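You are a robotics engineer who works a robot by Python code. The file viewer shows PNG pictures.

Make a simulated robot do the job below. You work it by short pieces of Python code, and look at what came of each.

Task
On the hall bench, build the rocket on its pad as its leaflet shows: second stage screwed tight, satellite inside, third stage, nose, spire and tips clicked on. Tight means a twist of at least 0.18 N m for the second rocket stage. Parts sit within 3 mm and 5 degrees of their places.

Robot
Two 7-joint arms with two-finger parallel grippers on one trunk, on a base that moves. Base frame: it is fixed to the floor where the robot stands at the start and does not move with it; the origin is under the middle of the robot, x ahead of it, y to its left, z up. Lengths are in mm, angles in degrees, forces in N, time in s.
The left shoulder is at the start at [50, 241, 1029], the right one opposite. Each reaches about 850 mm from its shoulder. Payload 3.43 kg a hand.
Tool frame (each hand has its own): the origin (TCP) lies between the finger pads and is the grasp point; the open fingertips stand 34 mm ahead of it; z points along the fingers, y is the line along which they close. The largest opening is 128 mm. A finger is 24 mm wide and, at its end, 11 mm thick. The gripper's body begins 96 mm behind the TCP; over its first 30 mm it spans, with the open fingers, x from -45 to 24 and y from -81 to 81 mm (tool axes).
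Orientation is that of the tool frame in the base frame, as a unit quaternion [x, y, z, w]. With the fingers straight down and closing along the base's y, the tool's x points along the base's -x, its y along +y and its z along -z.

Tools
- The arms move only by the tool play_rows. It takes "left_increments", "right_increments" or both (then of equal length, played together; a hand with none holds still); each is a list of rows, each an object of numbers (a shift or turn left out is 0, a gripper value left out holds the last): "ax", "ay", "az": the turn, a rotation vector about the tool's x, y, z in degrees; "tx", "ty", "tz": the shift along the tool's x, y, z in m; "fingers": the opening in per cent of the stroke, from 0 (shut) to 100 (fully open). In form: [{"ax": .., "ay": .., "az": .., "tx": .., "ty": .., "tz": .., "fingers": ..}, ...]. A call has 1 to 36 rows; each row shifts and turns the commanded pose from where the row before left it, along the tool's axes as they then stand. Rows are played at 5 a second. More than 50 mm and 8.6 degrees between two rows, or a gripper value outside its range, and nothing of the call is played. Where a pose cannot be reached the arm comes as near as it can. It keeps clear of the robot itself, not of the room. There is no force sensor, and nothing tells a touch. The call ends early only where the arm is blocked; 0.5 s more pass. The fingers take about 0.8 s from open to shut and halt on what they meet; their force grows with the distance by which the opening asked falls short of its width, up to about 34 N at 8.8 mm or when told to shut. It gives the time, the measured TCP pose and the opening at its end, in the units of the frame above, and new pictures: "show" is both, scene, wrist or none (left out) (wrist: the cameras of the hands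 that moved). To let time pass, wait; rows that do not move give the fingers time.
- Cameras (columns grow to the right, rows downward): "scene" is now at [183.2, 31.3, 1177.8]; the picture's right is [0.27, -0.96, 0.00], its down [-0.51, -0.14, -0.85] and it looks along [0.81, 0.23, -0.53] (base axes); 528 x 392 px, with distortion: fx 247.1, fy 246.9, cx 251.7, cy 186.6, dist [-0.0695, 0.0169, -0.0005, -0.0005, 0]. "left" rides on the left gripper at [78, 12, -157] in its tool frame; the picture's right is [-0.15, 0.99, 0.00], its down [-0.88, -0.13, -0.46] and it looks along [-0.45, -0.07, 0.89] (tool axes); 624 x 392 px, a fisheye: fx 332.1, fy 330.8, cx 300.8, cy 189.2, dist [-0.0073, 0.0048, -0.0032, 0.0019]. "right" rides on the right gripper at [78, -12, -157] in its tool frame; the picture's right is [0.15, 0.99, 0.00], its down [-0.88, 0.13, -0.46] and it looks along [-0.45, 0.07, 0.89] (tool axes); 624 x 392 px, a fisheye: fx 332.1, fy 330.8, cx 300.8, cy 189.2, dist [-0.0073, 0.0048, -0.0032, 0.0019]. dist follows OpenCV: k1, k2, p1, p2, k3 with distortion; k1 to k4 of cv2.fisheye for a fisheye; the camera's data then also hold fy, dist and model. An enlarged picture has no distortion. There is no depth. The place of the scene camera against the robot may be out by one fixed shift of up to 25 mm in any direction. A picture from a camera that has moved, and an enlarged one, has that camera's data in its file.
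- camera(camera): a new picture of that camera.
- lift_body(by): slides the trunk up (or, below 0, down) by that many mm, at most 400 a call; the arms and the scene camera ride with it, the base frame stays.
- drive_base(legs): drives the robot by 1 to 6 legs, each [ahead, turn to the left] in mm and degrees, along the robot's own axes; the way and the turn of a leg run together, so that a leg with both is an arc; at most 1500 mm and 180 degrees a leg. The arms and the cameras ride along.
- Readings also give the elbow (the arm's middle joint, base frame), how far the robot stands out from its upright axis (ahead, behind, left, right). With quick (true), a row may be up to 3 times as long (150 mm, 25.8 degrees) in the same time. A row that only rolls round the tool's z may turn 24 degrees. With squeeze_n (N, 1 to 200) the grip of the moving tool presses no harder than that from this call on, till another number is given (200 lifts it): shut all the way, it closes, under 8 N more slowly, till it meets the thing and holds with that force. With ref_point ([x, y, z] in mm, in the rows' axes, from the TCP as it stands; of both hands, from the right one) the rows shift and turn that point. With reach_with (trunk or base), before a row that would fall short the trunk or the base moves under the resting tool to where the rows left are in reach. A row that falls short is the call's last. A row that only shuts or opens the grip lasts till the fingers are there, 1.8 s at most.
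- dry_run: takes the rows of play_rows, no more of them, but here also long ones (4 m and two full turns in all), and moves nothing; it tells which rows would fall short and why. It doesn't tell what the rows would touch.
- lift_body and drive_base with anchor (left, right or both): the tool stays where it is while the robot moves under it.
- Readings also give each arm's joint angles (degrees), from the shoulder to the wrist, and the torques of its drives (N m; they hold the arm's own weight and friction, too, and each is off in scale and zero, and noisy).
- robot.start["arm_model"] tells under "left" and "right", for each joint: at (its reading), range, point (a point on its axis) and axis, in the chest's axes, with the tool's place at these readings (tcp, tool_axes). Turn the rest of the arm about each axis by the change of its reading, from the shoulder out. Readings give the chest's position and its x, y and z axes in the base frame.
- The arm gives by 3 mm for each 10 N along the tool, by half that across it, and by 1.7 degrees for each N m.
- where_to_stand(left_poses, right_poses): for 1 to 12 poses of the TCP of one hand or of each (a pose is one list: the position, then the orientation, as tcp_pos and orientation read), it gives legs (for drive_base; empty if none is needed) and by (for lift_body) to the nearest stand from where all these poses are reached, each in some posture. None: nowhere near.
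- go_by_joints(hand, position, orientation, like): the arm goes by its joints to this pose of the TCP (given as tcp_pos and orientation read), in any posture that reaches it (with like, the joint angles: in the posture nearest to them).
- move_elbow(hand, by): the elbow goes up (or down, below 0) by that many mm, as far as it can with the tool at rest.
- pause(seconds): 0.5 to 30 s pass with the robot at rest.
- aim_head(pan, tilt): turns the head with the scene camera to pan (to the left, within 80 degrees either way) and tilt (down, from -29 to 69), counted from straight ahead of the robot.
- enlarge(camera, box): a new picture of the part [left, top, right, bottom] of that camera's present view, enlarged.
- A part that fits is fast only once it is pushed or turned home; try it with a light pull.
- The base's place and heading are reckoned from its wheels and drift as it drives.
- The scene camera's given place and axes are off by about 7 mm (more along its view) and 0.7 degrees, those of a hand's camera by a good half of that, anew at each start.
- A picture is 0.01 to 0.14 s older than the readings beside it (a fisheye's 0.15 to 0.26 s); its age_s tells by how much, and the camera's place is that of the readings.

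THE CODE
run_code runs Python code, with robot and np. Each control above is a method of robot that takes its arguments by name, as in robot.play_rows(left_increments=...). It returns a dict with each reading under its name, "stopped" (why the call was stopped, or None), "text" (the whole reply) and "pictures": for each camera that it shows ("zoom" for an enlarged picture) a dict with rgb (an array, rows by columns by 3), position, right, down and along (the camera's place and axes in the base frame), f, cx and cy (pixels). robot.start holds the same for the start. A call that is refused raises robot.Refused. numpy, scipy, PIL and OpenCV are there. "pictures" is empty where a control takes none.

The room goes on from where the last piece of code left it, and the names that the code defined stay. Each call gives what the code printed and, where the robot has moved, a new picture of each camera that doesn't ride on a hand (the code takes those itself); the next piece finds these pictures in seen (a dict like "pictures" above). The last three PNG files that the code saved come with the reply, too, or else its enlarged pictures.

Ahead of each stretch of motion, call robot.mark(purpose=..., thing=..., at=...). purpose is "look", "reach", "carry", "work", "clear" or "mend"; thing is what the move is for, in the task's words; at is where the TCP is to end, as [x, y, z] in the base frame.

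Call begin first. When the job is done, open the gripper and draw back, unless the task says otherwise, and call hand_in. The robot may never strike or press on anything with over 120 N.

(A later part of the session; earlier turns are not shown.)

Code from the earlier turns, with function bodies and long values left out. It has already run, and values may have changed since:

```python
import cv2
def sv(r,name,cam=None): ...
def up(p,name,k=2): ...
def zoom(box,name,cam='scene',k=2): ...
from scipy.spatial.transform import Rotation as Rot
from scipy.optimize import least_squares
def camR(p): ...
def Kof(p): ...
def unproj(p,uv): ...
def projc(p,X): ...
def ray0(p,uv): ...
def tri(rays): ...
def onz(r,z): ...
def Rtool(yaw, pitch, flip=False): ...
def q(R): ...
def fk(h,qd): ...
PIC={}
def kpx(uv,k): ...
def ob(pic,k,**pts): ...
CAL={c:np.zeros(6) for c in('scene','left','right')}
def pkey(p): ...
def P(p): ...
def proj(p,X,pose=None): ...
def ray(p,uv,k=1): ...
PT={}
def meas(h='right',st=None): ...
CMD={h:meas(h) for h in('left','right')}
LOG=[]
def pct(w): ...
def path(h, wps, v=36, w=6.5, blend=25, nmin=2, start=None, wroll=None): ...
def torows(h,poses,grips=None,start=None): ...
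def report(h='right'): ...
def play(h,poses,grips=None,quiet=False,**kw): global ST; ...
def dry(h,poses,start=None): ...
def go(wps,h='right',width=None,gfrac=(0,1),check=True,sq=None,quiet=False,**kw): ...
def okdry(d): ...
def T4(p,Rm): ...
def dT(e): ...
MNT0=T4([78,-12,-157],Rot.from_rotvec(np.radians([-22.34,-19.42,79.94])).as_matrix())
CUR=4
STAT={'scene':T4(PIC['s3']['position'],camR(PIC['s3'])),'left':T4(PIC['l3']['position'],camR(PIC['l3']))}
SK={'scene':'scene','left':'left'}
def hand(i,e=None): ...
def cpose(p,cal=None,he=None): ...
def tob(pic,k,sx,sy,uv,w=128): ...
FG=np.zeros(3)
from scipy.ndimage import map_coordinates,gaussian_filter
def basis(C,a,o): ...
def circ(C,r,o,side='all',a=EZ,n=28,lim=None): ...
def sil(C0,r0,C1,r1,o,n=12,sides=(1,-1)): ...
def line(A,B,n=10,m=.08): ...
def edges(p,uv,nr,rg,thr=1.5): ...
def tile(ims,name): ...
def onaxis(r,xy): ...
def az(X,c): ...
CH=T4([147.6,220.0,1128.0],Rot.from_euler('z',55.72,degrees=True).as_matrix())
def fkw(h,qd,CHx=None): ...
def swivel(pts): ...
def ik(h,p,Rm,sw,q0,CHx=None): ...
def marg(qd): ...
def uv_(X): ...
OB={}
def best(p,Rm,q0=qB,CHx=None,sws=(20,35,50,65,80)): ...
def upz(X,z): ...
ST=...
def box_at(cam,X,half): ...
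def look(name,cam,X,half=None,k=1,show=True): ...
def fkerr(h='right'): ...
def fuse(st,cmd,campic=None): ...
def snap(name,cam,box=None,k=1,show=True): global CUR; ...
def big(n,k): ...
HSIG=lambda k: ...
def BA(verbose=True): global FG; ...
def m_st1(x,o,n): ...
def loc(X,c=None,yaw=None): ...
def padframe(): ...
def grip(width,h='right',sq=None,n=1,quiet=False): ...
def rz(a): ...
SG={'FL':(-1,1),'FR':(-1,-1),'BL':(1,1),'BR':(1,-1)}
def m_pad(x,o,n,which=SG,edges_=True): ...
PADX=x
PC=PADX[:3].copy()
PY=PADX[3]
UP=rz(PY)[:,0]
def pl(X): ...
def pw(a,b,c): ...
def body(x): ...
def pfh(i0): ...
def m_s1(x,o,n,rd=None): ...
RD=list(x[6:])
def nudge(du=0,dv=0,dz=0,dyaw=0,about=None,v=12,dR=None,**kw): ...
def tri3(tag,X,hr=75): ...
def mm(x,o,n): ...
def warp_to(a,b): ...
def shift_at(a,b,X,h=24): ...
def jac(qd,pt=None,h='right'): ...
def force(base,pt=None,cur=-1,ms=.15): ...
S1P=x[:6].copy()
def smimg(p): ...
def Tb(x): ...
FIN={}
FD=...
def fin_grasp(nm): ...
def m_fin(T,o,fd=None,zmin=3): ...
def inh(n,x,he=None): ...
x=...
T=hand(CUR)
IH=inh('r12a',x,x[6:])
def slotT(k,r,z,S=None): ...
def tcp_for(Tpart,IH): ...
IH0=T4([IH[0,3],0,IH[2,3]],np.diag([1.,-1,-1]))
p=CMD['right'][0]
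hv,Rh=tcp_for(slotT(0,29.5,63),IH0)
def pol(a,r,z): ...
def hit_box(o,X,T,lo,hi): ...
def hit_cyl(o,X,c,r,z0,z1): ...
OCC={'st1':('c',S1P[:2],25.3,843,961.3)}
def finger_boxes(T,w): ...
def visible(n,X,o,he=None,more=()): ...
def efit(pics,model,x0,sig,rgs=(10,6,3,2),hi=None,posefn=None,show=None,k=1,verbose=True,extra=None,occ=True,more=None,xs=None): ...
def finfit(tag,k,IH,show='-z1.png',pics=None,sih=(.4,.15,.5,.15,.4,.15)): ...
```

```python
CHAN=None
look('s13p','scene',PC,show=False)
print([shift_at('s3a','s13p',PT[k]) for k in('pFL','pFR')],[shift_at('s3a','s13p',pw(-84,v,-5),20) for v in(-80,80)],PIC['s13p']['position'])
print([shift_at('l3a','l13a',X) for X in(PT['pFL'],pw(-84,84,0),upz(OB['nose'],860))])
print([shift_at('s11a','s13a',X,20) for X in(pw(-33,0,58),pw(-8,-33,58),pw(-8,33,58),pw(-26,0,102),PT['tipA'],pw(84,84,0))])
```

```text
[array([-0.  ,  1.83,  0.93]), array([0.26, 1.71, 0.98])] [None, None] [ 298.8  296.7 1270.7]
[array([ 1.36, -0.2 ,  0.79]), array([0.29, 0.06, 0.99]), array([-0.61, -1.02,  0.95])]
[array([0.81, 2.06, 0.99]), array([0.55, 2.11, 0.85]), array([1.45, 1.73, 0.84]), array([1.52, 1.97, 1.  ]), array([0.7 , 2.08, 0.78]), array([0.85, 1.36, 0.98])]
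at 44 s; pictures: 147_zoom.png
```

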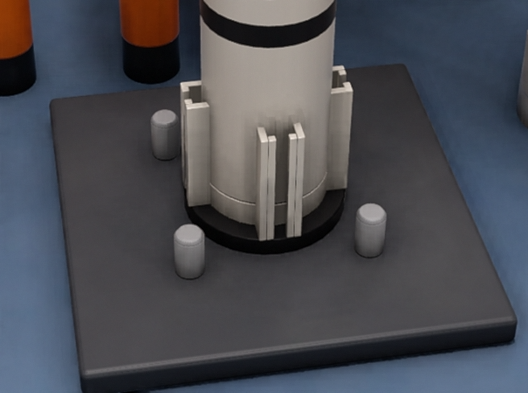

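```python
SE={}
def cpose(p,cal=None,he=None):
    p=P(p); cal=CAL[p['sk']] if cal is None else cal
    if p['cam']=='right': T=hand(p['hp'],he)@MNT0@dT(cal)
    else:
        T=STAT[p['sk']]@dT(cal);e=SE.get((p['sk'],p['hp']))
        if e is not None: T=T4(T[:3,3]+e[:3],Rot.from_rotvec(np.radians(e[3:])).as_matrix()@T[:3,:3])
    return T[:3,3],T[:3,:3]
def match(A,B,uv,h=16,s=14):
    u,v=np.round(uv).astype(int);H,W=B.shape
    if min(u,v)<h or u+h>W or v+h>H: return None
    Bp=cv2.copyMakeBorder(B,s,s,s,s,cv2.BORDER_REPLICATE)
    m=cv2.matchTemplate(Bp[v-h:v+h+2*s,u-h:u+h+2*s],A[v-h:v+h,u-h:u+h],cv2.TM_CCOEFF_NORMED);_,mx,_,(i,j)=cv2.minMaxLoc(m)
    if not(0<i<2*s and 0<j<2*s) or mx<.9: return None
    return np.array([i-s+.5*(m[j,i-1]-m[j,i+1])/(m[j,i-1]-2*mx+m[j,i+1]),j-s+.5*(m[j-1,i]-m[j+1,i])/(m[j-1,i]-2*mx+m[j+1,i])])
def gray(I): return gaussian_filter(I.astype(np.float32)@np.array([.6,.3,-.2],np.float32),1.)
REF={'scene':[('s3a',[215,175,303,241],[((1002,650),838),((108,207),843),((160,745),838),((365,462),863),((725,420),863)],2),('s3b',[280,150,376,222],[((520,320),839),((487,262),839),((660,155),831)],2),('s3e',[120,320,208,386],[(tuple(proj('s3e',onz(ray('s3',(145,356)),831))[0]),831)],1),('s3d',[290,200,420,302],[((190,243),835),((700,332),835)],2)],
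     'left':[('l3a',[0,160,100,260],[((355,190),838),((330,398),838),((213,240),863),((60,184),863),((20,295),843),((578,440),1000),((515,458),990)],1)]}
def register(cam,verbose=False):
    obs=[]
    for nm,box,pts,k in REF[cam]:
        p=snap('_reg'+nm,cam,box,show=False);A=gray(PIC[nm]['rgb']);B=gray(p['rgb'])
        for uv,z in pts:
            d=match(A,B,kpx(uv,k))
            if d is not None: obs.append(('_reg'+nm,onz(ray(nm,uv,k),z),kpx(uv,k)+d))
    key=(SK[cam],CUR);sg=np.array([.3,.3,3,.02,.02,.02] if cam=='scene' else [1,1,3,.1,.1,.1])
    def f(e):
        SE[key]=e;return np.r_[np.concatenate([(proj(n,X)[0]-uv)/.3 for n,X,uv in obs]+[[]]),e/sg]
    s=least_squares(f,np.zeros(6),loss='cauchy',f_scale=2);SE[key]=s.x
    if verbose or len(obs)<4: print(cam,'reg',s.x,len(obs),s.fun[:-6]*.3)
register('scene',1);register('left',1)
CHAN='red';D,Tf_,S_=finfit('13',0,IH)
```

```text
scene reg [-0.01 -0.03  1.04  0.    0.   -0.  ] 10 [ 0.04  0.15  0.02  0.14 -0.23 -0.07  0.26 -0.28 -0.32 -0.3  -0.02 -0.07 -0.1   0.09  0.26  0.25  0.11  0.11 -0.03 -0.02]
left reg [ 0.3  -0.02  0.   -0.03  0.01  0.  ] 6 [ 0.28  0.    0.02 -0.26 -0.33  0.11  0.03  0.1   0.01 -0.01 -0.04 -0.  ]
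['r13a:85/98 0.53', 's13a:90/98 0.31', 'l13a:57/63 0.41', 'r13b:99/104 0.54']
fin in slot frame r,lat,z [30.23  0.06 63.85] rot [-0.22  0.13 -0.02] | he [ 0.4   0.6   0.01 -0.1  -0.07 -0.4 ] ih [-0.22  0.18  0.81 -0.08  0.11  0.12] stage [ 0.2  -0.27 -0.26]
at 44 s; pictures: z1.png
```

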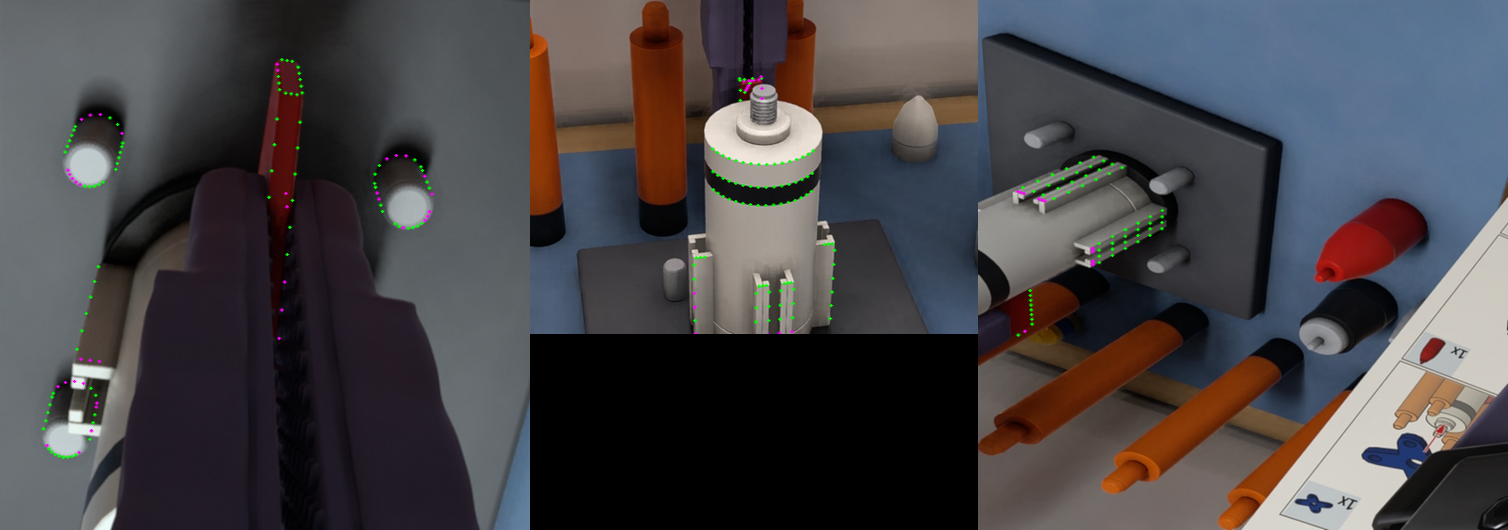

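```python
def shots(tag,X,hr=70):
    look('r%sa'%tag,'right',X,hr,show=False);look('r%sb'%tag,'right',upz(PC,850),140,show=False);look('s%sa'%tag,'scene',X,show=False);look('l%sa'%tag,'left',X,show=False);register('scene');register('left')
def slotmove(k,steps,v=6,**kw):
    p,Rm=CMD['right'];A=rz(S1P[5]+k);return go([(p+A@np.array(s,float),None) for s in steps],v=v,check=False,blend=1,**kw)
b0=len(LOG)-1
slotmove(0,[(-3.9,-.05,-2),(-3.9,-.05,-11)],v=3)
force([b0],pw(28,0,55));shots('14',pw(35,0,75));D,Tf_,S_=finfit('14',0,IH)
```

```text
t=45.1 right meas [814.1 368.5 951.2] meas-cmd [-0.2  -0.06 -0.8 ] rot [-0.11 -0.02  0.01] w 2.9 
  q [74.3, 60.1, -54.5, 75.7, 76.4, -109.0, -132.5] tq [12.31, 4.63, 5.52, 3.17, 0.29, -0.07, 0.04] elbow [681.3, 115.4, 1094.8] chest z 1128.9 
force on hand (u,v,z) N [0.3  0.37 0.78] moment [-0.16 -0.01  0.06] dtq [-0.96  0.81  0.43 -0.05  0.12  0.03  0.06]
['r14a:86/98 0.52', 's14a:85/89 0.32', 'l14a:58/63 0.37', 'r14b:100/104 0.52']
fin in slot frame r,lat,z [26.59  0.17 53.71] rot [-0.22  0.11  0.31] | he [ 1.44  0.71  1.68 -0.08 -0.02 -0.07] ih [-0.21  0.17  0.68 -0.09  0.03  0.11] stage [ 0.37 -0.21 -0.25]
at 45 s; pictures: scene, z1.png
```

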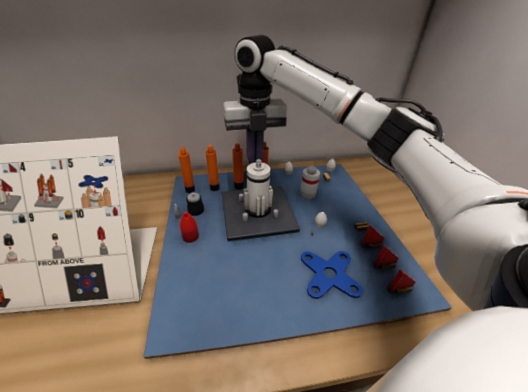

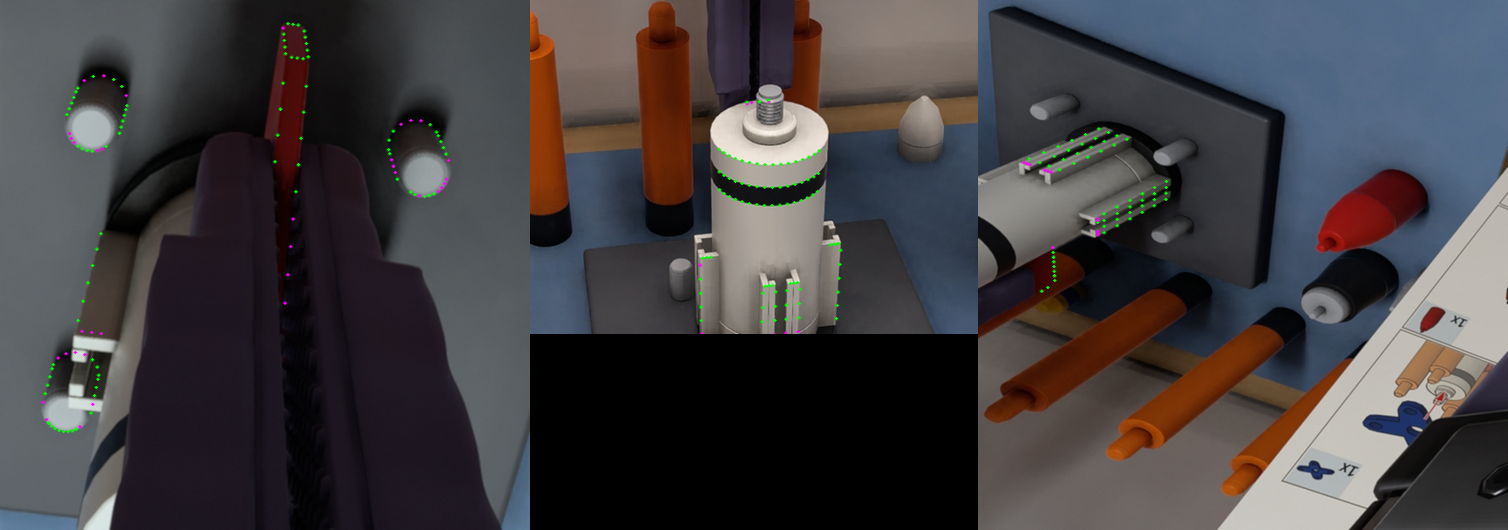

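```python
o,d=ray('s11a',(521,631),2);t=((pw(-33.4,0,0)-o)@UP)/(d@UP);ZF=(o+t*d)[2]-PC[2];print('flange top',ZF)
b0=len(LOG)-1
slotmove(0,[(.1,0,ZF-.8-D[2,3])],v=12)
force([b0],pw(28,0,10));shots('15',pw(35,0,45));D,Tf_,S_=finfit('15',0,IH)
```

```text
flange top 7.788284674145302
t=46.7 right meas [815.9 367.9 908.7] meas-cmd [ 1.5  -0.69  3.42] rot [ 0.02 -0.11 -0.1 ] w 2.9 
  q [68.7, 61.1, -54.9, 76.5, 76.0, -103.1, -132.6] tq [10.08, 3.99, 3.85, 2.29, 0.18, -0.13, 0.05] elbow [681.2, 104.9, 1080.7] chest z 1129.1 
force on hand (u,v,z) N [-0.11  0.34  5.49] moment [ 0.   -0.08  0.02] dtq [-2.23 -0.64 -1.67 -0.88 -0.11 -0.06  0.01]
['r15a:69/80 0.60', 's15a:94/96 0.33', 'l15a:54/60 0.38', 'r15b:85/91 0.49']
fin in slot frame r,lat,z [26.8  -0.5   8.45] rot [-0.05 -0.18  0.36] | he [ 0.74  0.41  0.92 -0.05 -0.01 -0.01] ih [-0.21  0.16  0.13 -0.08 -0.17  0.11] stage [ 0.48 -0.26 -0.34]
at 47 s; pictures: scene, z1.png
```

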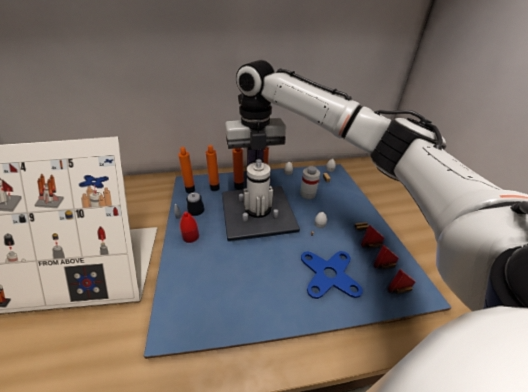

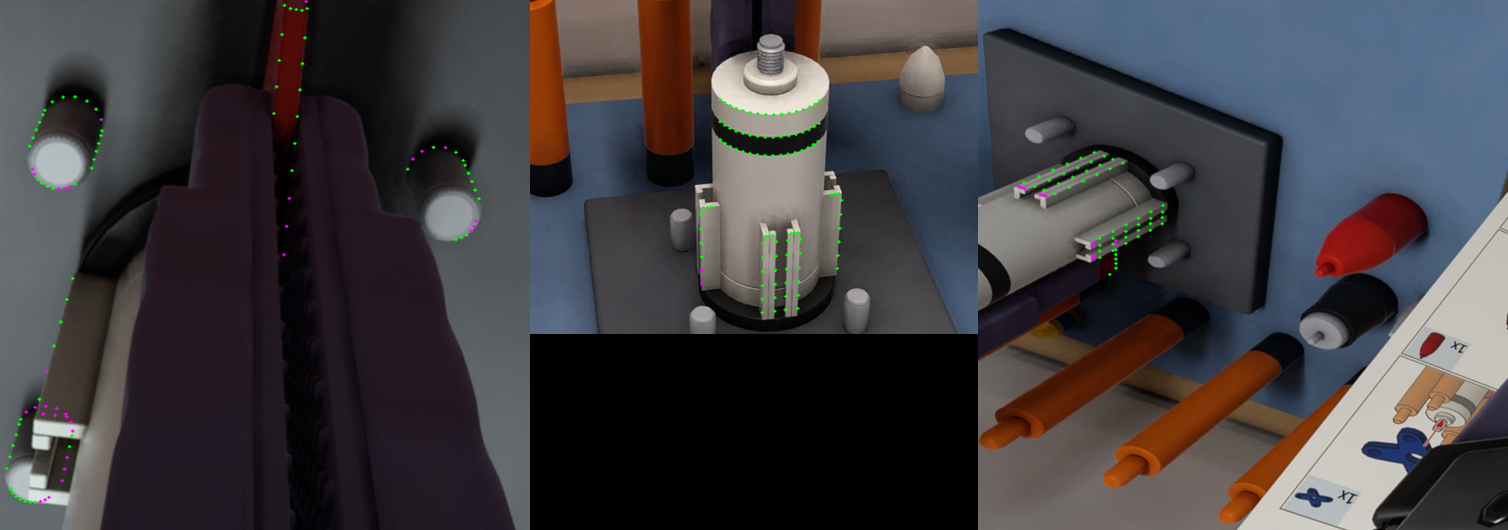

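```python
def release(w,dz=1.,n=2):
    p,Rm=CMD['right'];return play('right',[(p+[0,0,dz],Rm)]*n,[pct(w)]*n,quiet=True)
def fin_pick_look(tag,nm):
    global CHAN,IH
    g=CMD['right'][0];look('r%sa'%tag,'right',g-[0,0,30],70,show=False);look('s%sa'%tag,'scene',g-[0,0,20],show=False);register('scene');CHAN='red'
    x=efit(['r%sa'%tag,'s%sa'%tag],lambda x,o,n:m_fin(Tb(x),o,None,9),np.r_[FIN[nm],[0]*6],[.7,.7,.5,.3,.3,.4,1.5,1.5,1.5,.2,.2,.2],rgs=(20,14,8,5,3,2),hi=6,show='z1.png',verbose=1,k=.8)
    IH=inh('r%sa'%tag,x,x[6:]);print('fin in hand',IH[:3,3],np.degrees(Rot.from_matrix(np.diag([1.,-1,-1])@IH[:3,:3]).as_rotvec()),'he',x[6:])
p=CMD['right'][0];robot.mark(purpose='clear',thing='fin',at=list(upz(p,965)))
release(17)
g,Rg=fin_grasp('f3');robot.mark(purpose='reach',thing='fin',at=list(g))
go([(pol(0,55,968),None),(pol(-45,72,975),Rtool(PY+140,90)),(pol(-100,150,970),Rtool(PY+105,90)),(upz(g,940),Rg),(g,None)],width=22,gfrac=(.3,.6),blend=15)
fin_pick_look('16','f3')
```

```text
t=52.2 right meas [702.6  86.5 885.8] meas-cmd [ 0.11 -0.47 -0.35] rot [-0.02  0.16  0.22] w 21.2 
  q [63.9, 123.2, -77.4, 122.1, 96.9, -74.7, -52.0] tq [0.2, 6.69, 5.65, 1.17, 0.24, -0.13, 0.03] elbow [521.9, -138.4, 1199.3] chest z 1128.0 
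['r16a:52/55 0.39', 's16a:36/36 0.34']
fin in hand [-21.33   0.45  58.38] [ 0.2   0.05 -0.06] he [-0.23  1.06  2.25 -0.01 -0.14 -0.04]
at 52 s; pictures: scene, z1.png
```

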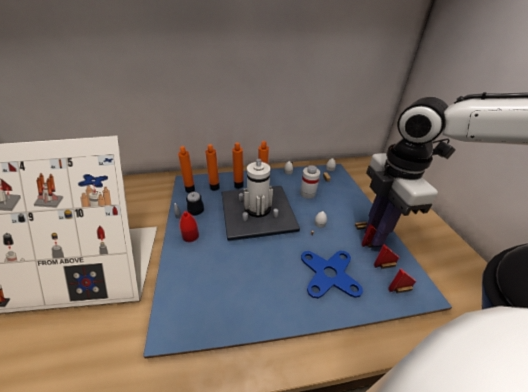

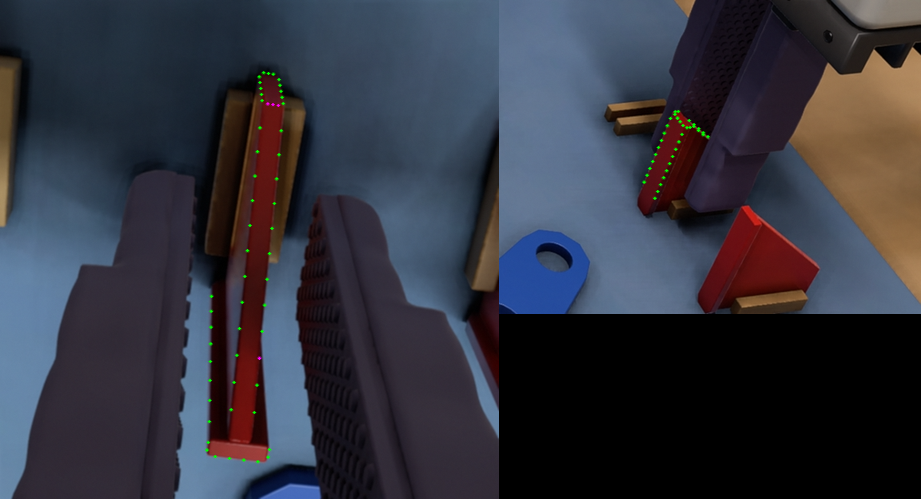

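```python
CHAN=None
hs=['r11a','r13a','r14a','r15a']
def pf(x,n): return cpose(n,he=x[11+6*hs.index(n):17+6*hs.index(n)]) if n in hs else None
def mod(x,o,n): return m_s1([x[0],x[1],PC[2],0,0,x[2]],o,n,x[3:11])+(m_pad(PADX,o,n,SG,False) if n in hs else [])
hs=hs[1:]
he0=[[.4,.6,0,-.1,-.07,-.4],[1.44,.71,1.68,-.08,-.02,-.07],[.74,.41,.92,-.05,0,0]]
x=efit(['s13a','s15a','l13a','l15a']+hs,mod,np.r_[S_[:2],S_[5],RD[:3],59.5,RD[4:],np.ravel(he0)],[.5,.5,.5]+[.5,.3,.3,1,.5,.5,.5,0]+[.5,.5,.5,.1,.1,.1]*3,rgs=(8,5,3,2),posefn=pf,verbose=1)
print(pl([x[0],x[1],0])[:2],x[2]-PY,x[3:11]);RD=list(x[3:11]);S1P=np.array([x[0],x[1],PC[2],0,0,x[2]])
def fin_carry(k,via):
    global IH
    IH[1,3]=0;IH0=T4([IH[0,3],0,IH[2,3]],np.diag([1.,-1,-1]));p=CMD['right'][0];hv,Rh=tcp_for(slotT(k,28.7,64),IH0)
    robot.mark(purpose='carry',thing='fin',at=list(hv-[0,0,56]))
    go([(upz(p,928),None)]+via+[(hv+rz(S1P[5]+k)@[10,0,4],Rh),(hv,Rh)],v=30,blend=10)
grip(0,sq=25,quiet=True)
fin_carry(90,[(pol(-135,170,985),Rtool(PY+55,90)),(pol(180,82,982),Rtool(PY,90)),(pol(135,70,976),Rtool(PY-45,90))])
shots('17',pw(0,40,85));CHAN='red';D,Tf_,S_=finfit('17',90,IH)
```

```text
['s13a:73/81 0.37', 's15a:86/90 0.36', 'l13a:59/60 0.29', 'l15a:60/60 0.45', 'r13a:64/79 0.53', 'r14a:63/78 0.44', 'r15a:57/68 0.55']
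[ 0.13 -0.36] -0.13267255291268398 [ 33.41   8.43   2.59  59.67  97.2  106.92 118.62  26.4 ]
t=60.5 right meas [754.3 399.9 965.7] meas-cmd [-0.04 -0.72  0.11] rot [-0.01 -0.41  0.05] w 3.1 
  q [80.8, 59.2, -62.5, 85.7, 83.2, -109.0, 151.3] tq [13.19, 2.27, 5.83, 2.14, 0.27, -0.19, -0.03] elbow [683.4, 121.7, 1107.9] chest z 1125.7 
['r17a:88/113 0.51', 's17a:122/129 0.37', 'l17a:76/79 0.37', 'r17b:99/117 0.56']
fin in slot frame r,lat,z [28.23 -1.13 66.08] rot [-0.06 -0.03  0.15] | he [ 0.97  0.56 -0.23 -0.    0.14  0.01] ih [-0.07  0.14  1.04 -0.03 -0.13  0.15] stage [ 0.05  0.06 -0.03]
at 60 s; pictures: scene, z1.png
```

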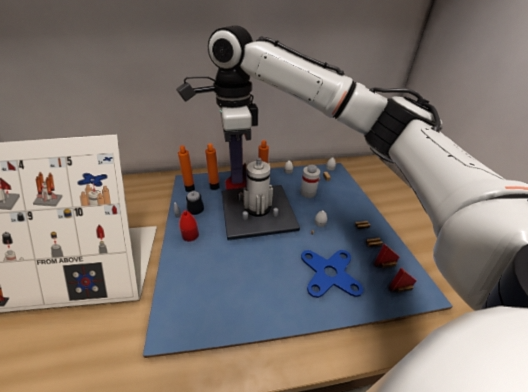

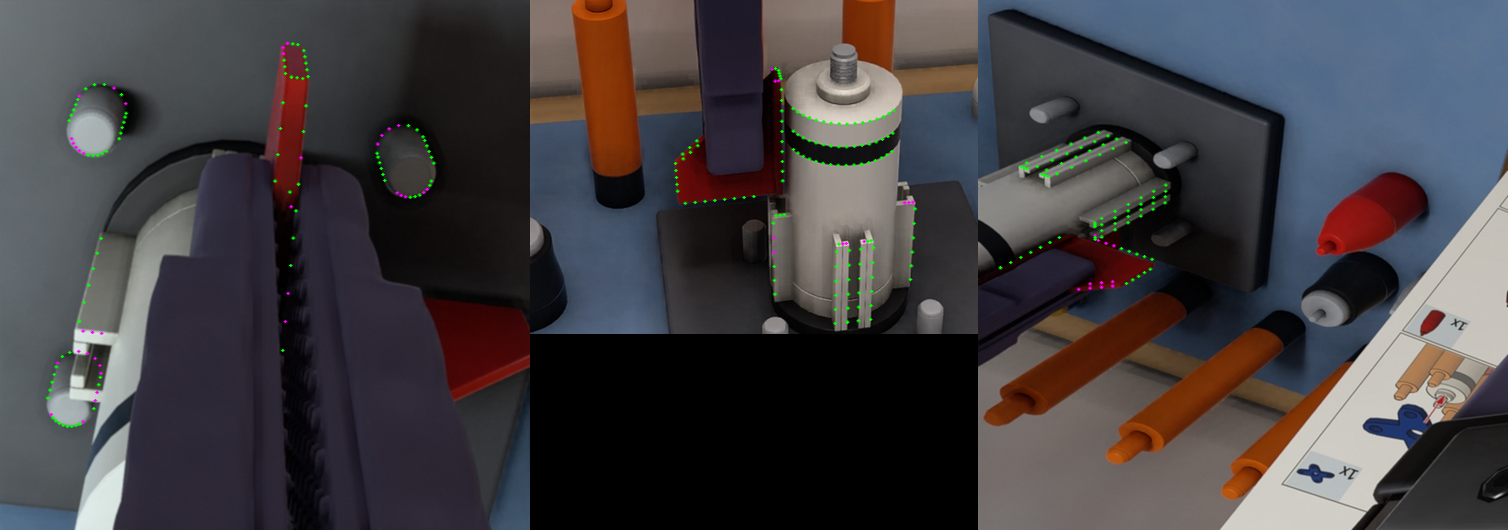

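```python
def fin_insert(k,D,tag):
    b0=len(LOG)-1;dr,dl=26.4-D[0,3],-D[1,3];A=rz(S1P[5]+k);pt=lambda z:np.r_[S1P[:2],PC[2]+z]+A@[28,0,0]
    slotmove(k,[(dr,dl,62.5-D[2,3]),(dr,dl,55-D[2,3])],v=3)
    w=force([b0],pt(56));shots(tag,np.r_[S1P[:2],PC[2]+70]+A@[35,0,0]);D2,_,_=finfit(tag,k,IH)
    if w[2]>3.5 or D2[2,3]>57.5: print('NOT IN');return D2
    b0=len(LOG)-1;slotmove(k,[(np.clip(26.6-D2[0,3],-.4,.4),np.clip(-D2[1,3],-.4,.4),7.2-D2[2,3])],v=12)
    force([b0],pt(10));shots(tag+'0',np.r_[S1P[:2],PC[2]+40]+A@[35,0,0]);D2,_,_=finfit(tag+'0',k,IH);return D2
D=fin_insert(90,D,'18')
```

```text
t=61.9 right meas [753.7 398.  959.2] meas-cmd [-0.15 -0.52  4.68] rot [ 0.08 -0.48  0.12] w 3.1 
  q [78.9, 60.0, -62.6, 86.8, 82.7, -107.1, 151.3] tq [7.77, 1.75, 2.75, 1.9, 0.73, -0.16, 0.1] elbow [687.3, 117.2, 1107.2] chest z 1131.1 
force on hand (u,v,z) N [ 1.54 -0.12 11.47] moment [-0.01  0.02  0.08] dtq [-5.42 -0.52 -3.08 -0.24  0.46  0.03  0.13]
['r18a:90/111 0.51', 's18a:120/129 0.46', 'l18a:69/79 0.34', 'r18b:94/110 0.56']
fin in slot frame r,lat,z [26.54 -0.99 59.2 ] rot [-0.25 -0.09  0.21] | he [ 1.06  0.39  1.84 -0.02  0.11  0.02] ih [ 0.08  0.16  1.59 -0.01 -0.12  0.17] stage [-0.    0.2   0.01]
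NOT IN
at 62 s; pictures: scene, z1.png
```

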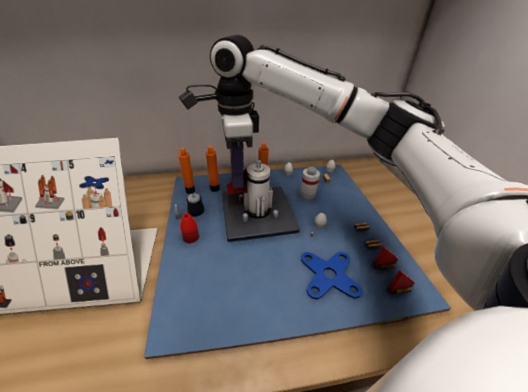

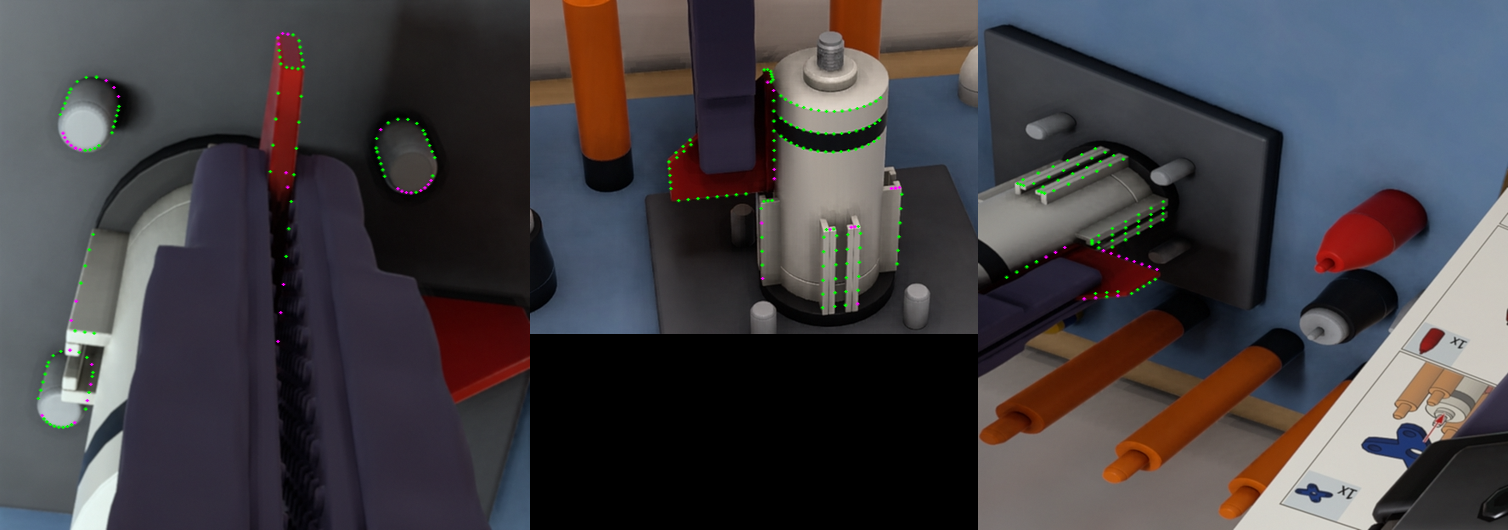

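```python
robot.mark(purpose='mend',thing='fin',at=list(CMD['right'][0]+[0,0,6]))
slotmove(90,[(0,0,5),(0,1.0,6.5)],v=3)
shots('19',pw(0,35,70));D,_,_=finfit('19',90,IH);fkerr()
```

```text
t=63.0 right meas [751.8 397.6 961.5] meas-cmd [-1.1  -0.6   0.48] rot [ 0.03 -0.16  0.05] w 3.1 
  q [79.1, 59.9, -62.4, 86.8, 83.2, -107.7, 151.5] tq [13.07, 3.18, 6.09, 2.21, 0.35, -0.18, 0.02] elbow [686.0, 118.5, 1107.8] chest z 1131.6 
['r19a:86/109 0.49', 's19a:124/131 0.41', 'l19a:81/83 0.37', 'r19b:93/110 0.64']
fin in slot frame r,lat,z [27.04  0.74 60.86] rot [ 0.19 -0.31  0.21] | he [ 1.79  0.81 -0.4   0.07  0.19  0.03] ih [ 0.08  0.14  2.23 -0.04 -0.2   0.18] stage [ 0.06  0.07 -0.  ]
FK-cmd [ 0.03  0.42 -3.15] [ 0.01 -0.04  0.13]
at 63 s; pictures: scene, z1.png
```

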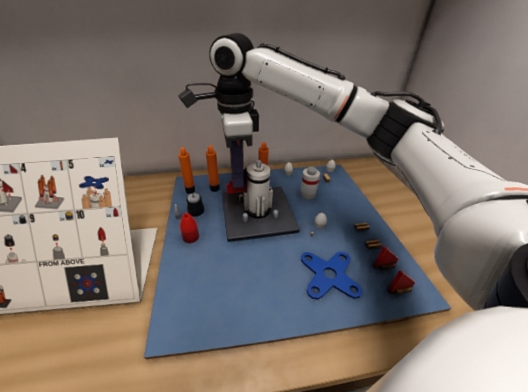

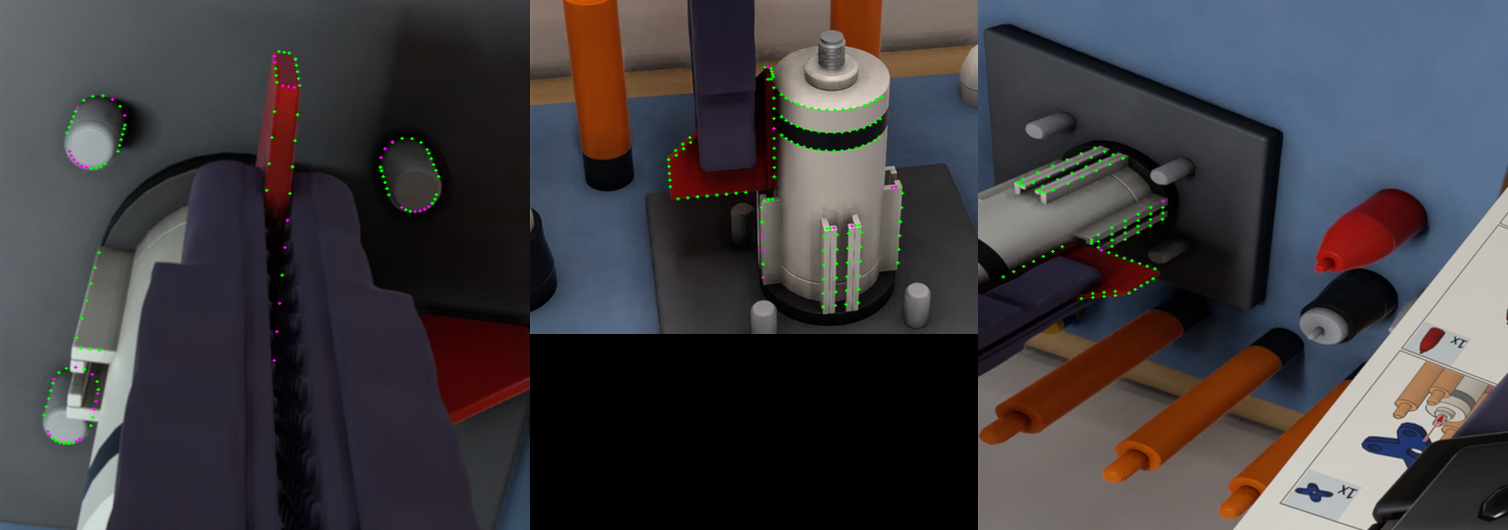

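```python
def chest(st):
    C_=CH.copy();C_[2,3]=st['chest position'][2];return C_
def fuse(st,cmd,campic=None):
    ps=[cmd[0]];Rs=[];a,b=meas('right',st);ps.append(a);Rs.append(b);a,b,_=fkw('right',st['right_joint angles'],chest(st));ps.append(a);Rs.append(b)
    if campic is not None:
        T=T4(campic['position'],camR(campic))@np.linalg.inv(MNT0);ps.append(T[:3,3]);Rs.append(T[:3,:3])
    return T4(np.mean(ps,0),Rot.from_matrix(np.array(Rs)).mean().as_matrix())
def fkerr(h='right'):
    a,b,_=fkw(h,ST[h+'_joint angles'],chest(ST));print('FK-cmd',a-CMD[h][0],np.degrees(Rot.from_matrix(b@CMD[h][1].T).as_rotvec()))
robot.mark(purpose='carry',thing='fin',at=list(CMD['right'][0]-[0,0,53]))
b0=len(LOG)-1
slotmove(90,[(-.3,-.3,-4)],v=1.5)
force([b0],pw(0,28,58));shots('20',pw(0,35,70));D,_,_=finfit('20',90,IH);fkerr()
```

```text
t=64.1 right meas [753.4 398.  956.2] meas-cmd [ 0.12 -0.02 -0.82] rot [ 0.09 -0.07  0.05] w 3.1 
  q [78.6, 60.1, -62.4, 86.8, 83.0, -107.1, 151.3] tq [11.99, 2.91, 5.75, 2.55, 0.13, -0.2, 0.07] elbow [685.4, 118.1, 1108.6] chest z 1131.6 
force on hand (u,v,z) N [ 0.02 -0.05  1.87] moment [0.11 0.13 0.03] dtq [-1.08 -0.27 -0.34  0.34 -0.22 -0.02  0.05]
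['r20a:90/109 0.51', 's20a:120/126 0.44', 'l20a:65/73 0.31', 'r20b:100/112 0.61']
fin in slot frame r,lat,z [26.48  0.55 57.11] rot [ 0.18 -0.19  0.29] | he [ 1.31  0.34  0.47 -0.    0.14  0.07] ih [-0.05  0.17  1.28 -0.03 -0.1   0.17] stage [ 0.05  0.04 -0.03]
FK-cmd [1.03 0.3  0.73] [ 0.13 -0.09  0.08]
at 64 s; pictures: scene, z1.png
```

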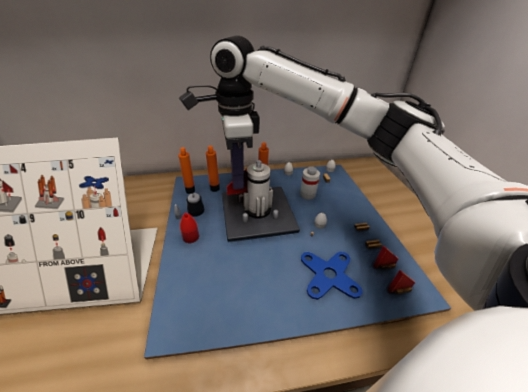

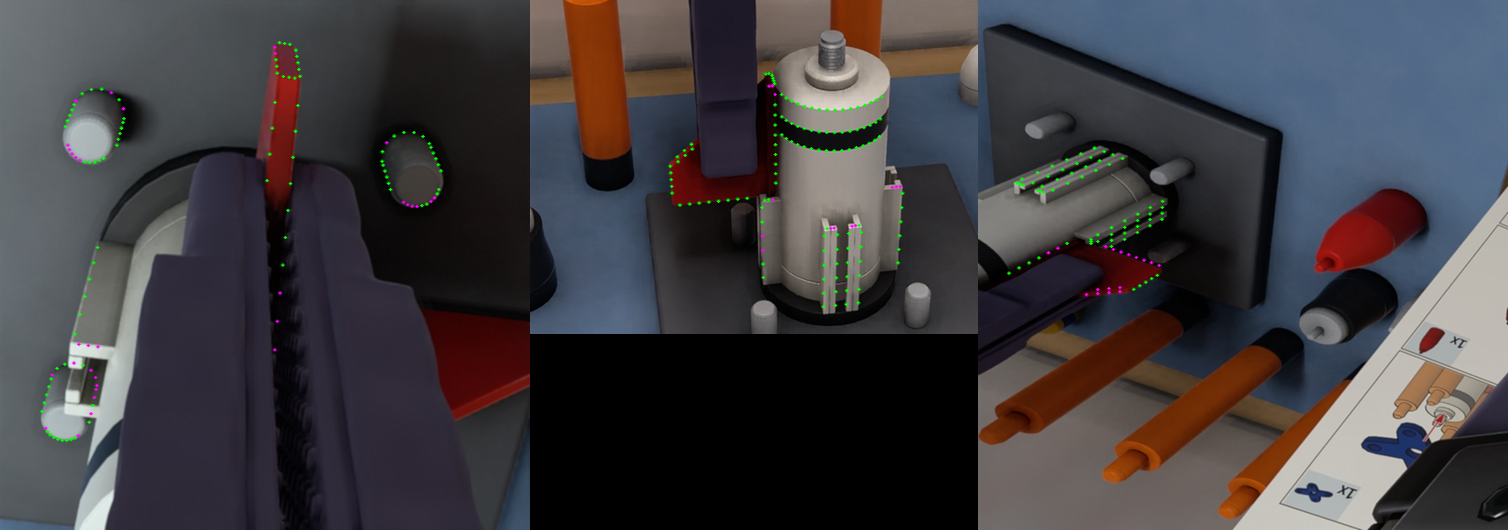

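```python
def fin_home(k,D2,tag):
    A=rz(S1P[5]+k);b0=len(LOG)-1;slotmove(k,[(np.clip(26.6-D2[0,3],-.4,.4),np.clip(-D2[1,3],-.4,.4),7.2-D2[2,3])],v=12)
    force([b0],np.r_[S1P[:2],PC[2]+10]+A@[28,0,0]);shots(tag,np.r_[S1P[:2],PC[2]+45]+A@[35,0,0]);D2,_,_=finfit(tag,k,IH);return D2
D=fin_home(90,D,'21')
```

```text
t=65.6 right meas [754.2 398.4 907.8] meas-cmd [0.58 0.14 0.69] rot [ 0.03 -0.16  0.05] w 3.1 
  q [72.7, 60.8, -63.5, 87.7, 80.9, -100.7, 151.1] tq [11.22, 3.31, 5.76, 2.07, 0.16, 0.05, -0.03] elbow [682.3, 113.9, 1090.4] chest z 1131.7 
force on hand (u,v,z) N [-0.95  0.07  1.74] moment [-0.15 -0.12 -0.05] dtq [-0.77  0.4   0.01 -0.48  0.03  0.25 -0.1 ]
['r21a:68/85 0.55', 's21a:113/124 0.36', 'l21a:41/46 0.53', 'r21b:86/95 0.54']
fin in slot frame r,lat,z [27.25 -0.16  7.3 ] rot [ 0.05 -0.15  0.22] | he [ 0.74  0.38 -0.26 -0.03  0.07 -0.  ] ih [ 0.2   0.08  1.48 -0.04 -0.17  0.08] stage [-0.02  0.09 -0.11]
at 66 s; pictures: scene, z1.png
```

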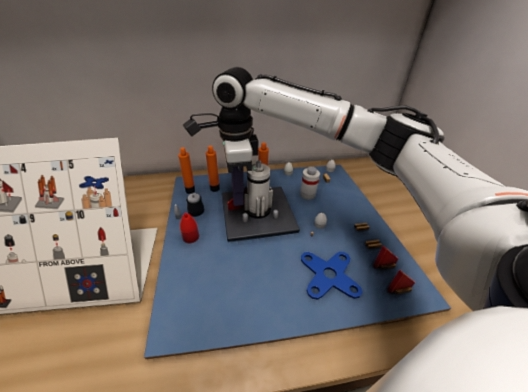

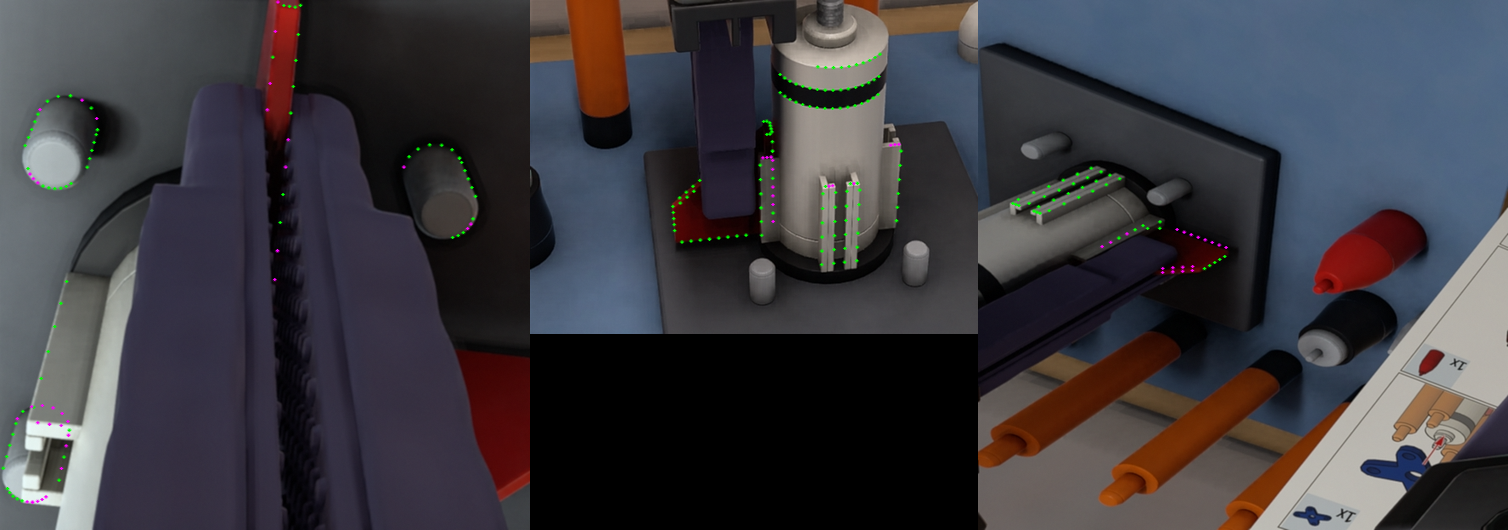

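```python
p=CMD['right'][0];robot.mark(purpose='clear',thing='fin',at=list(upz(p,965)))
release(17)
g,Rg=fin_grasp('f2');robot.mark(purpose='reach',thing='fin',at=list(g))
go([(pol(90,55,968),None),(pol(135,72,972),Rtool(PY-45,90)),(pol(180,85,972),Rtool(PY,90)),(pol(-140,190,965),Rtool(PY+55,90)),(upz(g,940),Rg),(g,None)],width=22,gfrac=(.3,.6),blend=15)
fin_pick_look('22','f2')
```

```text
t=73.4 right meas [651.3  71.4 885. ] meas-cmd [1.59 0.53 0.13] rot [0.32 0.05 0.17] w 21.9 
  q [80.8, 131.5, -88.3, 132.4, 91.1, -81.9, -50.9] tq [-2.07, 2.99, 5.34, 1.39, 0.29, -0.2, 0.04] elbow [473.0, -168.0, 1161.7] chest z 1131.3 
['r22a:53/55 0.39', 's22a:38/38 0.28']
fin in hand [-22.16   0.98  57.43] [-0.02 -0.25 -0.37] he [-0.09  0.53  1.26 -0.02  0.01  0.04]
at 73 s; pictures: scene, z1.png
```

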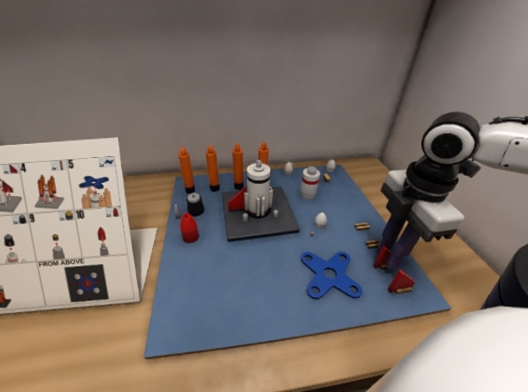

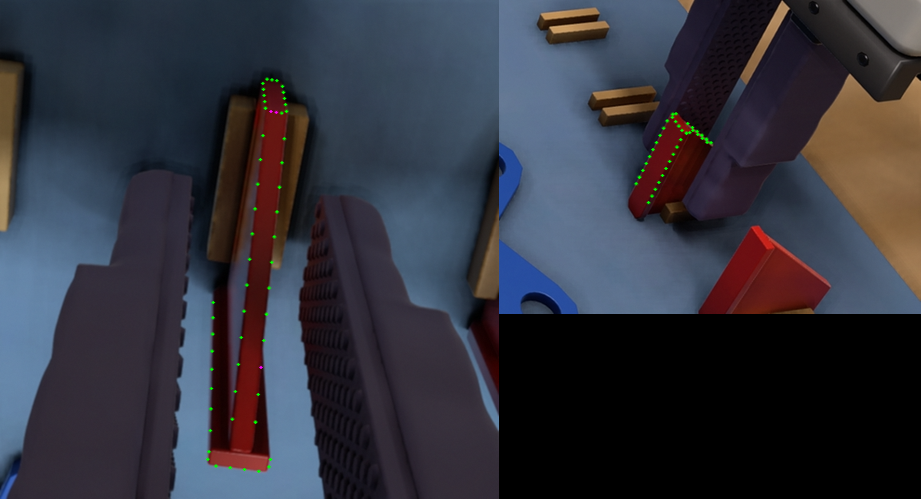

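```python
grip(0,sq=25,quiet=True)
IH=T4([IH[0,3],0,IH[2,3]-1.0],np.diag([1.,-1,-1]))
def fin_carry(k,via):
    p=CMD['right'][0];hv,Rh=tcp_for(slotT(k,28.2,63),IH)
    robot.mark(purpose='carry',thing='fin',at=list(hv-[0,0,55]))
    go([(upz(p,928),None)]+via+[(hv+rz(S1P[5]+k)@[9,0,7],Rh),(hv,Rh)],v=30,blend=10)
fin_carry(-90,[(pol(-125,160,972),None)])
shots('23',pw(0,-40,85));CHAN='red';D,Tf_,S_=finfit('23',-90,IH)
```

```text
t=78.8 right meas [786.1 306.6 963.4] meas-cmd [-0.25  1.13  0.76] rot [-0.23 -0.12  0.21] w 2.8 
  q [74.7, 74.6, -58.8, 91.5, 86.0, -106.6, -37.8] tq [9.42, 4.69, 6.19, 2.27, 0.33, -0.03, 0.05] elbow [672.2, 41.9, 1112.3] chest z 1131.5 
['r23a:77/93 0.56', 's23a:109/123 0.37', 'l23a:46/49 0.45', 'r23b:89/103 0.54']
fin in slot frame r,lat,z [28.61  0.53 62.83] rot [-0.18 -1.29  0.28] | he [ 1.17 -0.93 -0.13 -0.21  0.07  0.02] ih [-1.13  0.   -0.45 -0.11 -0.84 -0.07] stage [-0.18  0.05 -0.17]
at 79 s; pictures: scene, z1.png
```

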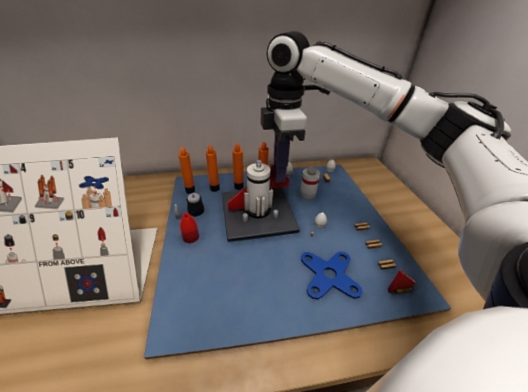

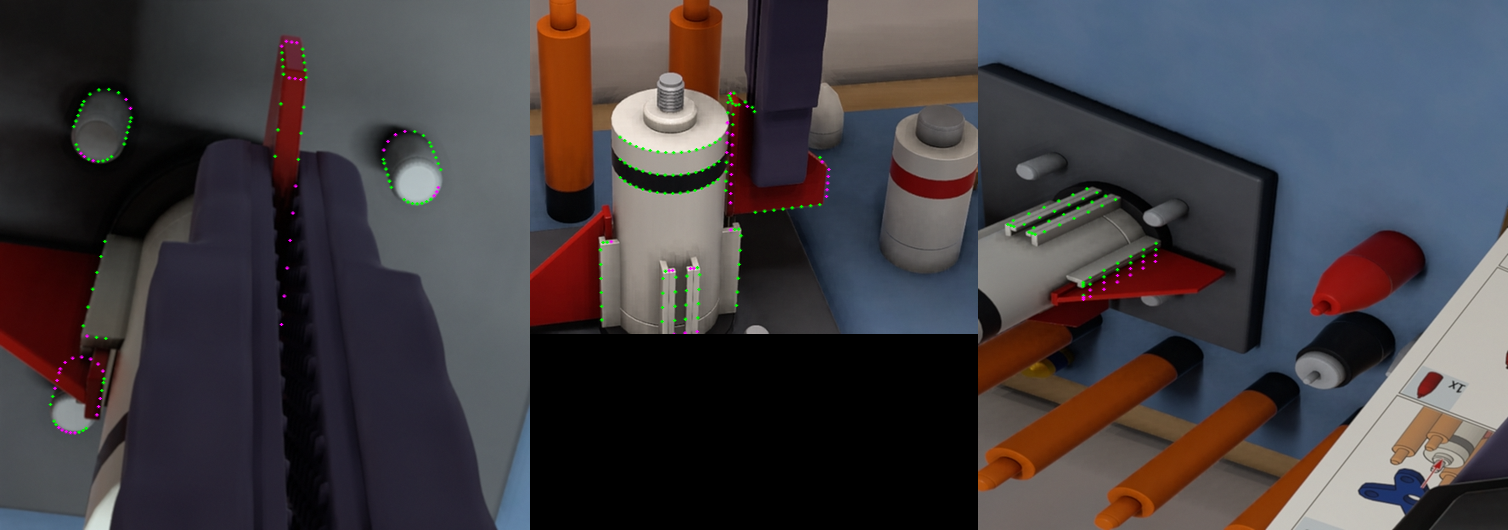

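```python
def finfit(tag,k,IH,show='-z1.png',pics=None,sih=(.4,.15,.5,.15,.25,.15),kk=.85):
    pics=pics or [c+tag+'a' for c in 'rsl']+['r'+tag+'b'];hp=P(pics[0])['hp']
    def S(x): s=S1P.copy();s[:2]+=x[12:14];s[5]+=x[14];return s
    def Tf(x): return hand(hp,x[:6])@IH@dT(x[6:12])
    def fincs(x,o,n):
        T=Tf(x);cs=m_fin(T,o)
        if P(n)['cam']!='right':
            keep=[c for c in cs if np.abs(((c-T[:3,3])@T[:3,:3])[:,0]).max()>5 or ((c-T[:3,3])@T[:3,:3])[:,2].min()>60];return keep
        return cs
    def mod(x,o,n):
        cs=[] if n[-1]=='b' else m_s1(S(x),o,n)+fincs(x,o,n)
        return cs+(m_pad(PADX,o,n,SG,n[-1]=='b') if P(n)['cam']=='right' else [])
    x=efit(pics,mod,np.zeros(15),[1.2,1.2,1.2,.15,.15,.15,*sih,.15,.15,.2],rgs=(18,14,10,7,5,3,2),hi=0,show=show,k=kk,verbose=1,more=lambda x,n:[('b',Tf(x),(4,-1.5,.5),(47,1.5,21)),('b',Tf(x),(.5,-1.5,.5),(25,1.5,41))])
    D=np.linalg.inv(slotT(k,0,0,S(x)))@Tf(x);print('fin in slot frame r,lat,z',D[:3,3],'rot',np.degrees(Rot.from_matrix(D[:3,:3]).as_rotvec()),'| he',x[:6],'ih',x[6:12],'stage',x[12:]);return D,Tf(x),S(x)
for k in(0,90):
    T=slotT(k,26.8,7.5)
    for i,(a,b) in enumerate(((47,21),(36,31),(25,42),(14,52),(4,62))): OCC['fin%d_%d'%(k,i)]=('b',T,(0,-2.5,0),(a+2,2.5,b+5))
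D,Tf_,S_=finfit('23',-90,IH,pics=['r23a','s23a','r23b'],kk=1.35)
```

```text
['r23a:87/98 0.45', 's23a:95/101 0.34', 'r23b:82/92 0.46']
fin in slot frame r,lat,z [29.94  0.49 63.46] rot [0.04 0.04 0.29] | he [ 1.16 -1.65  0.03  0.1   0.06 -0.01] ih [-0.17  0.1  -0.1   0.    0.2   0.1 ] stage [-0.2   0.01 -0.05]
at 79 s; pictures: z1.png
```

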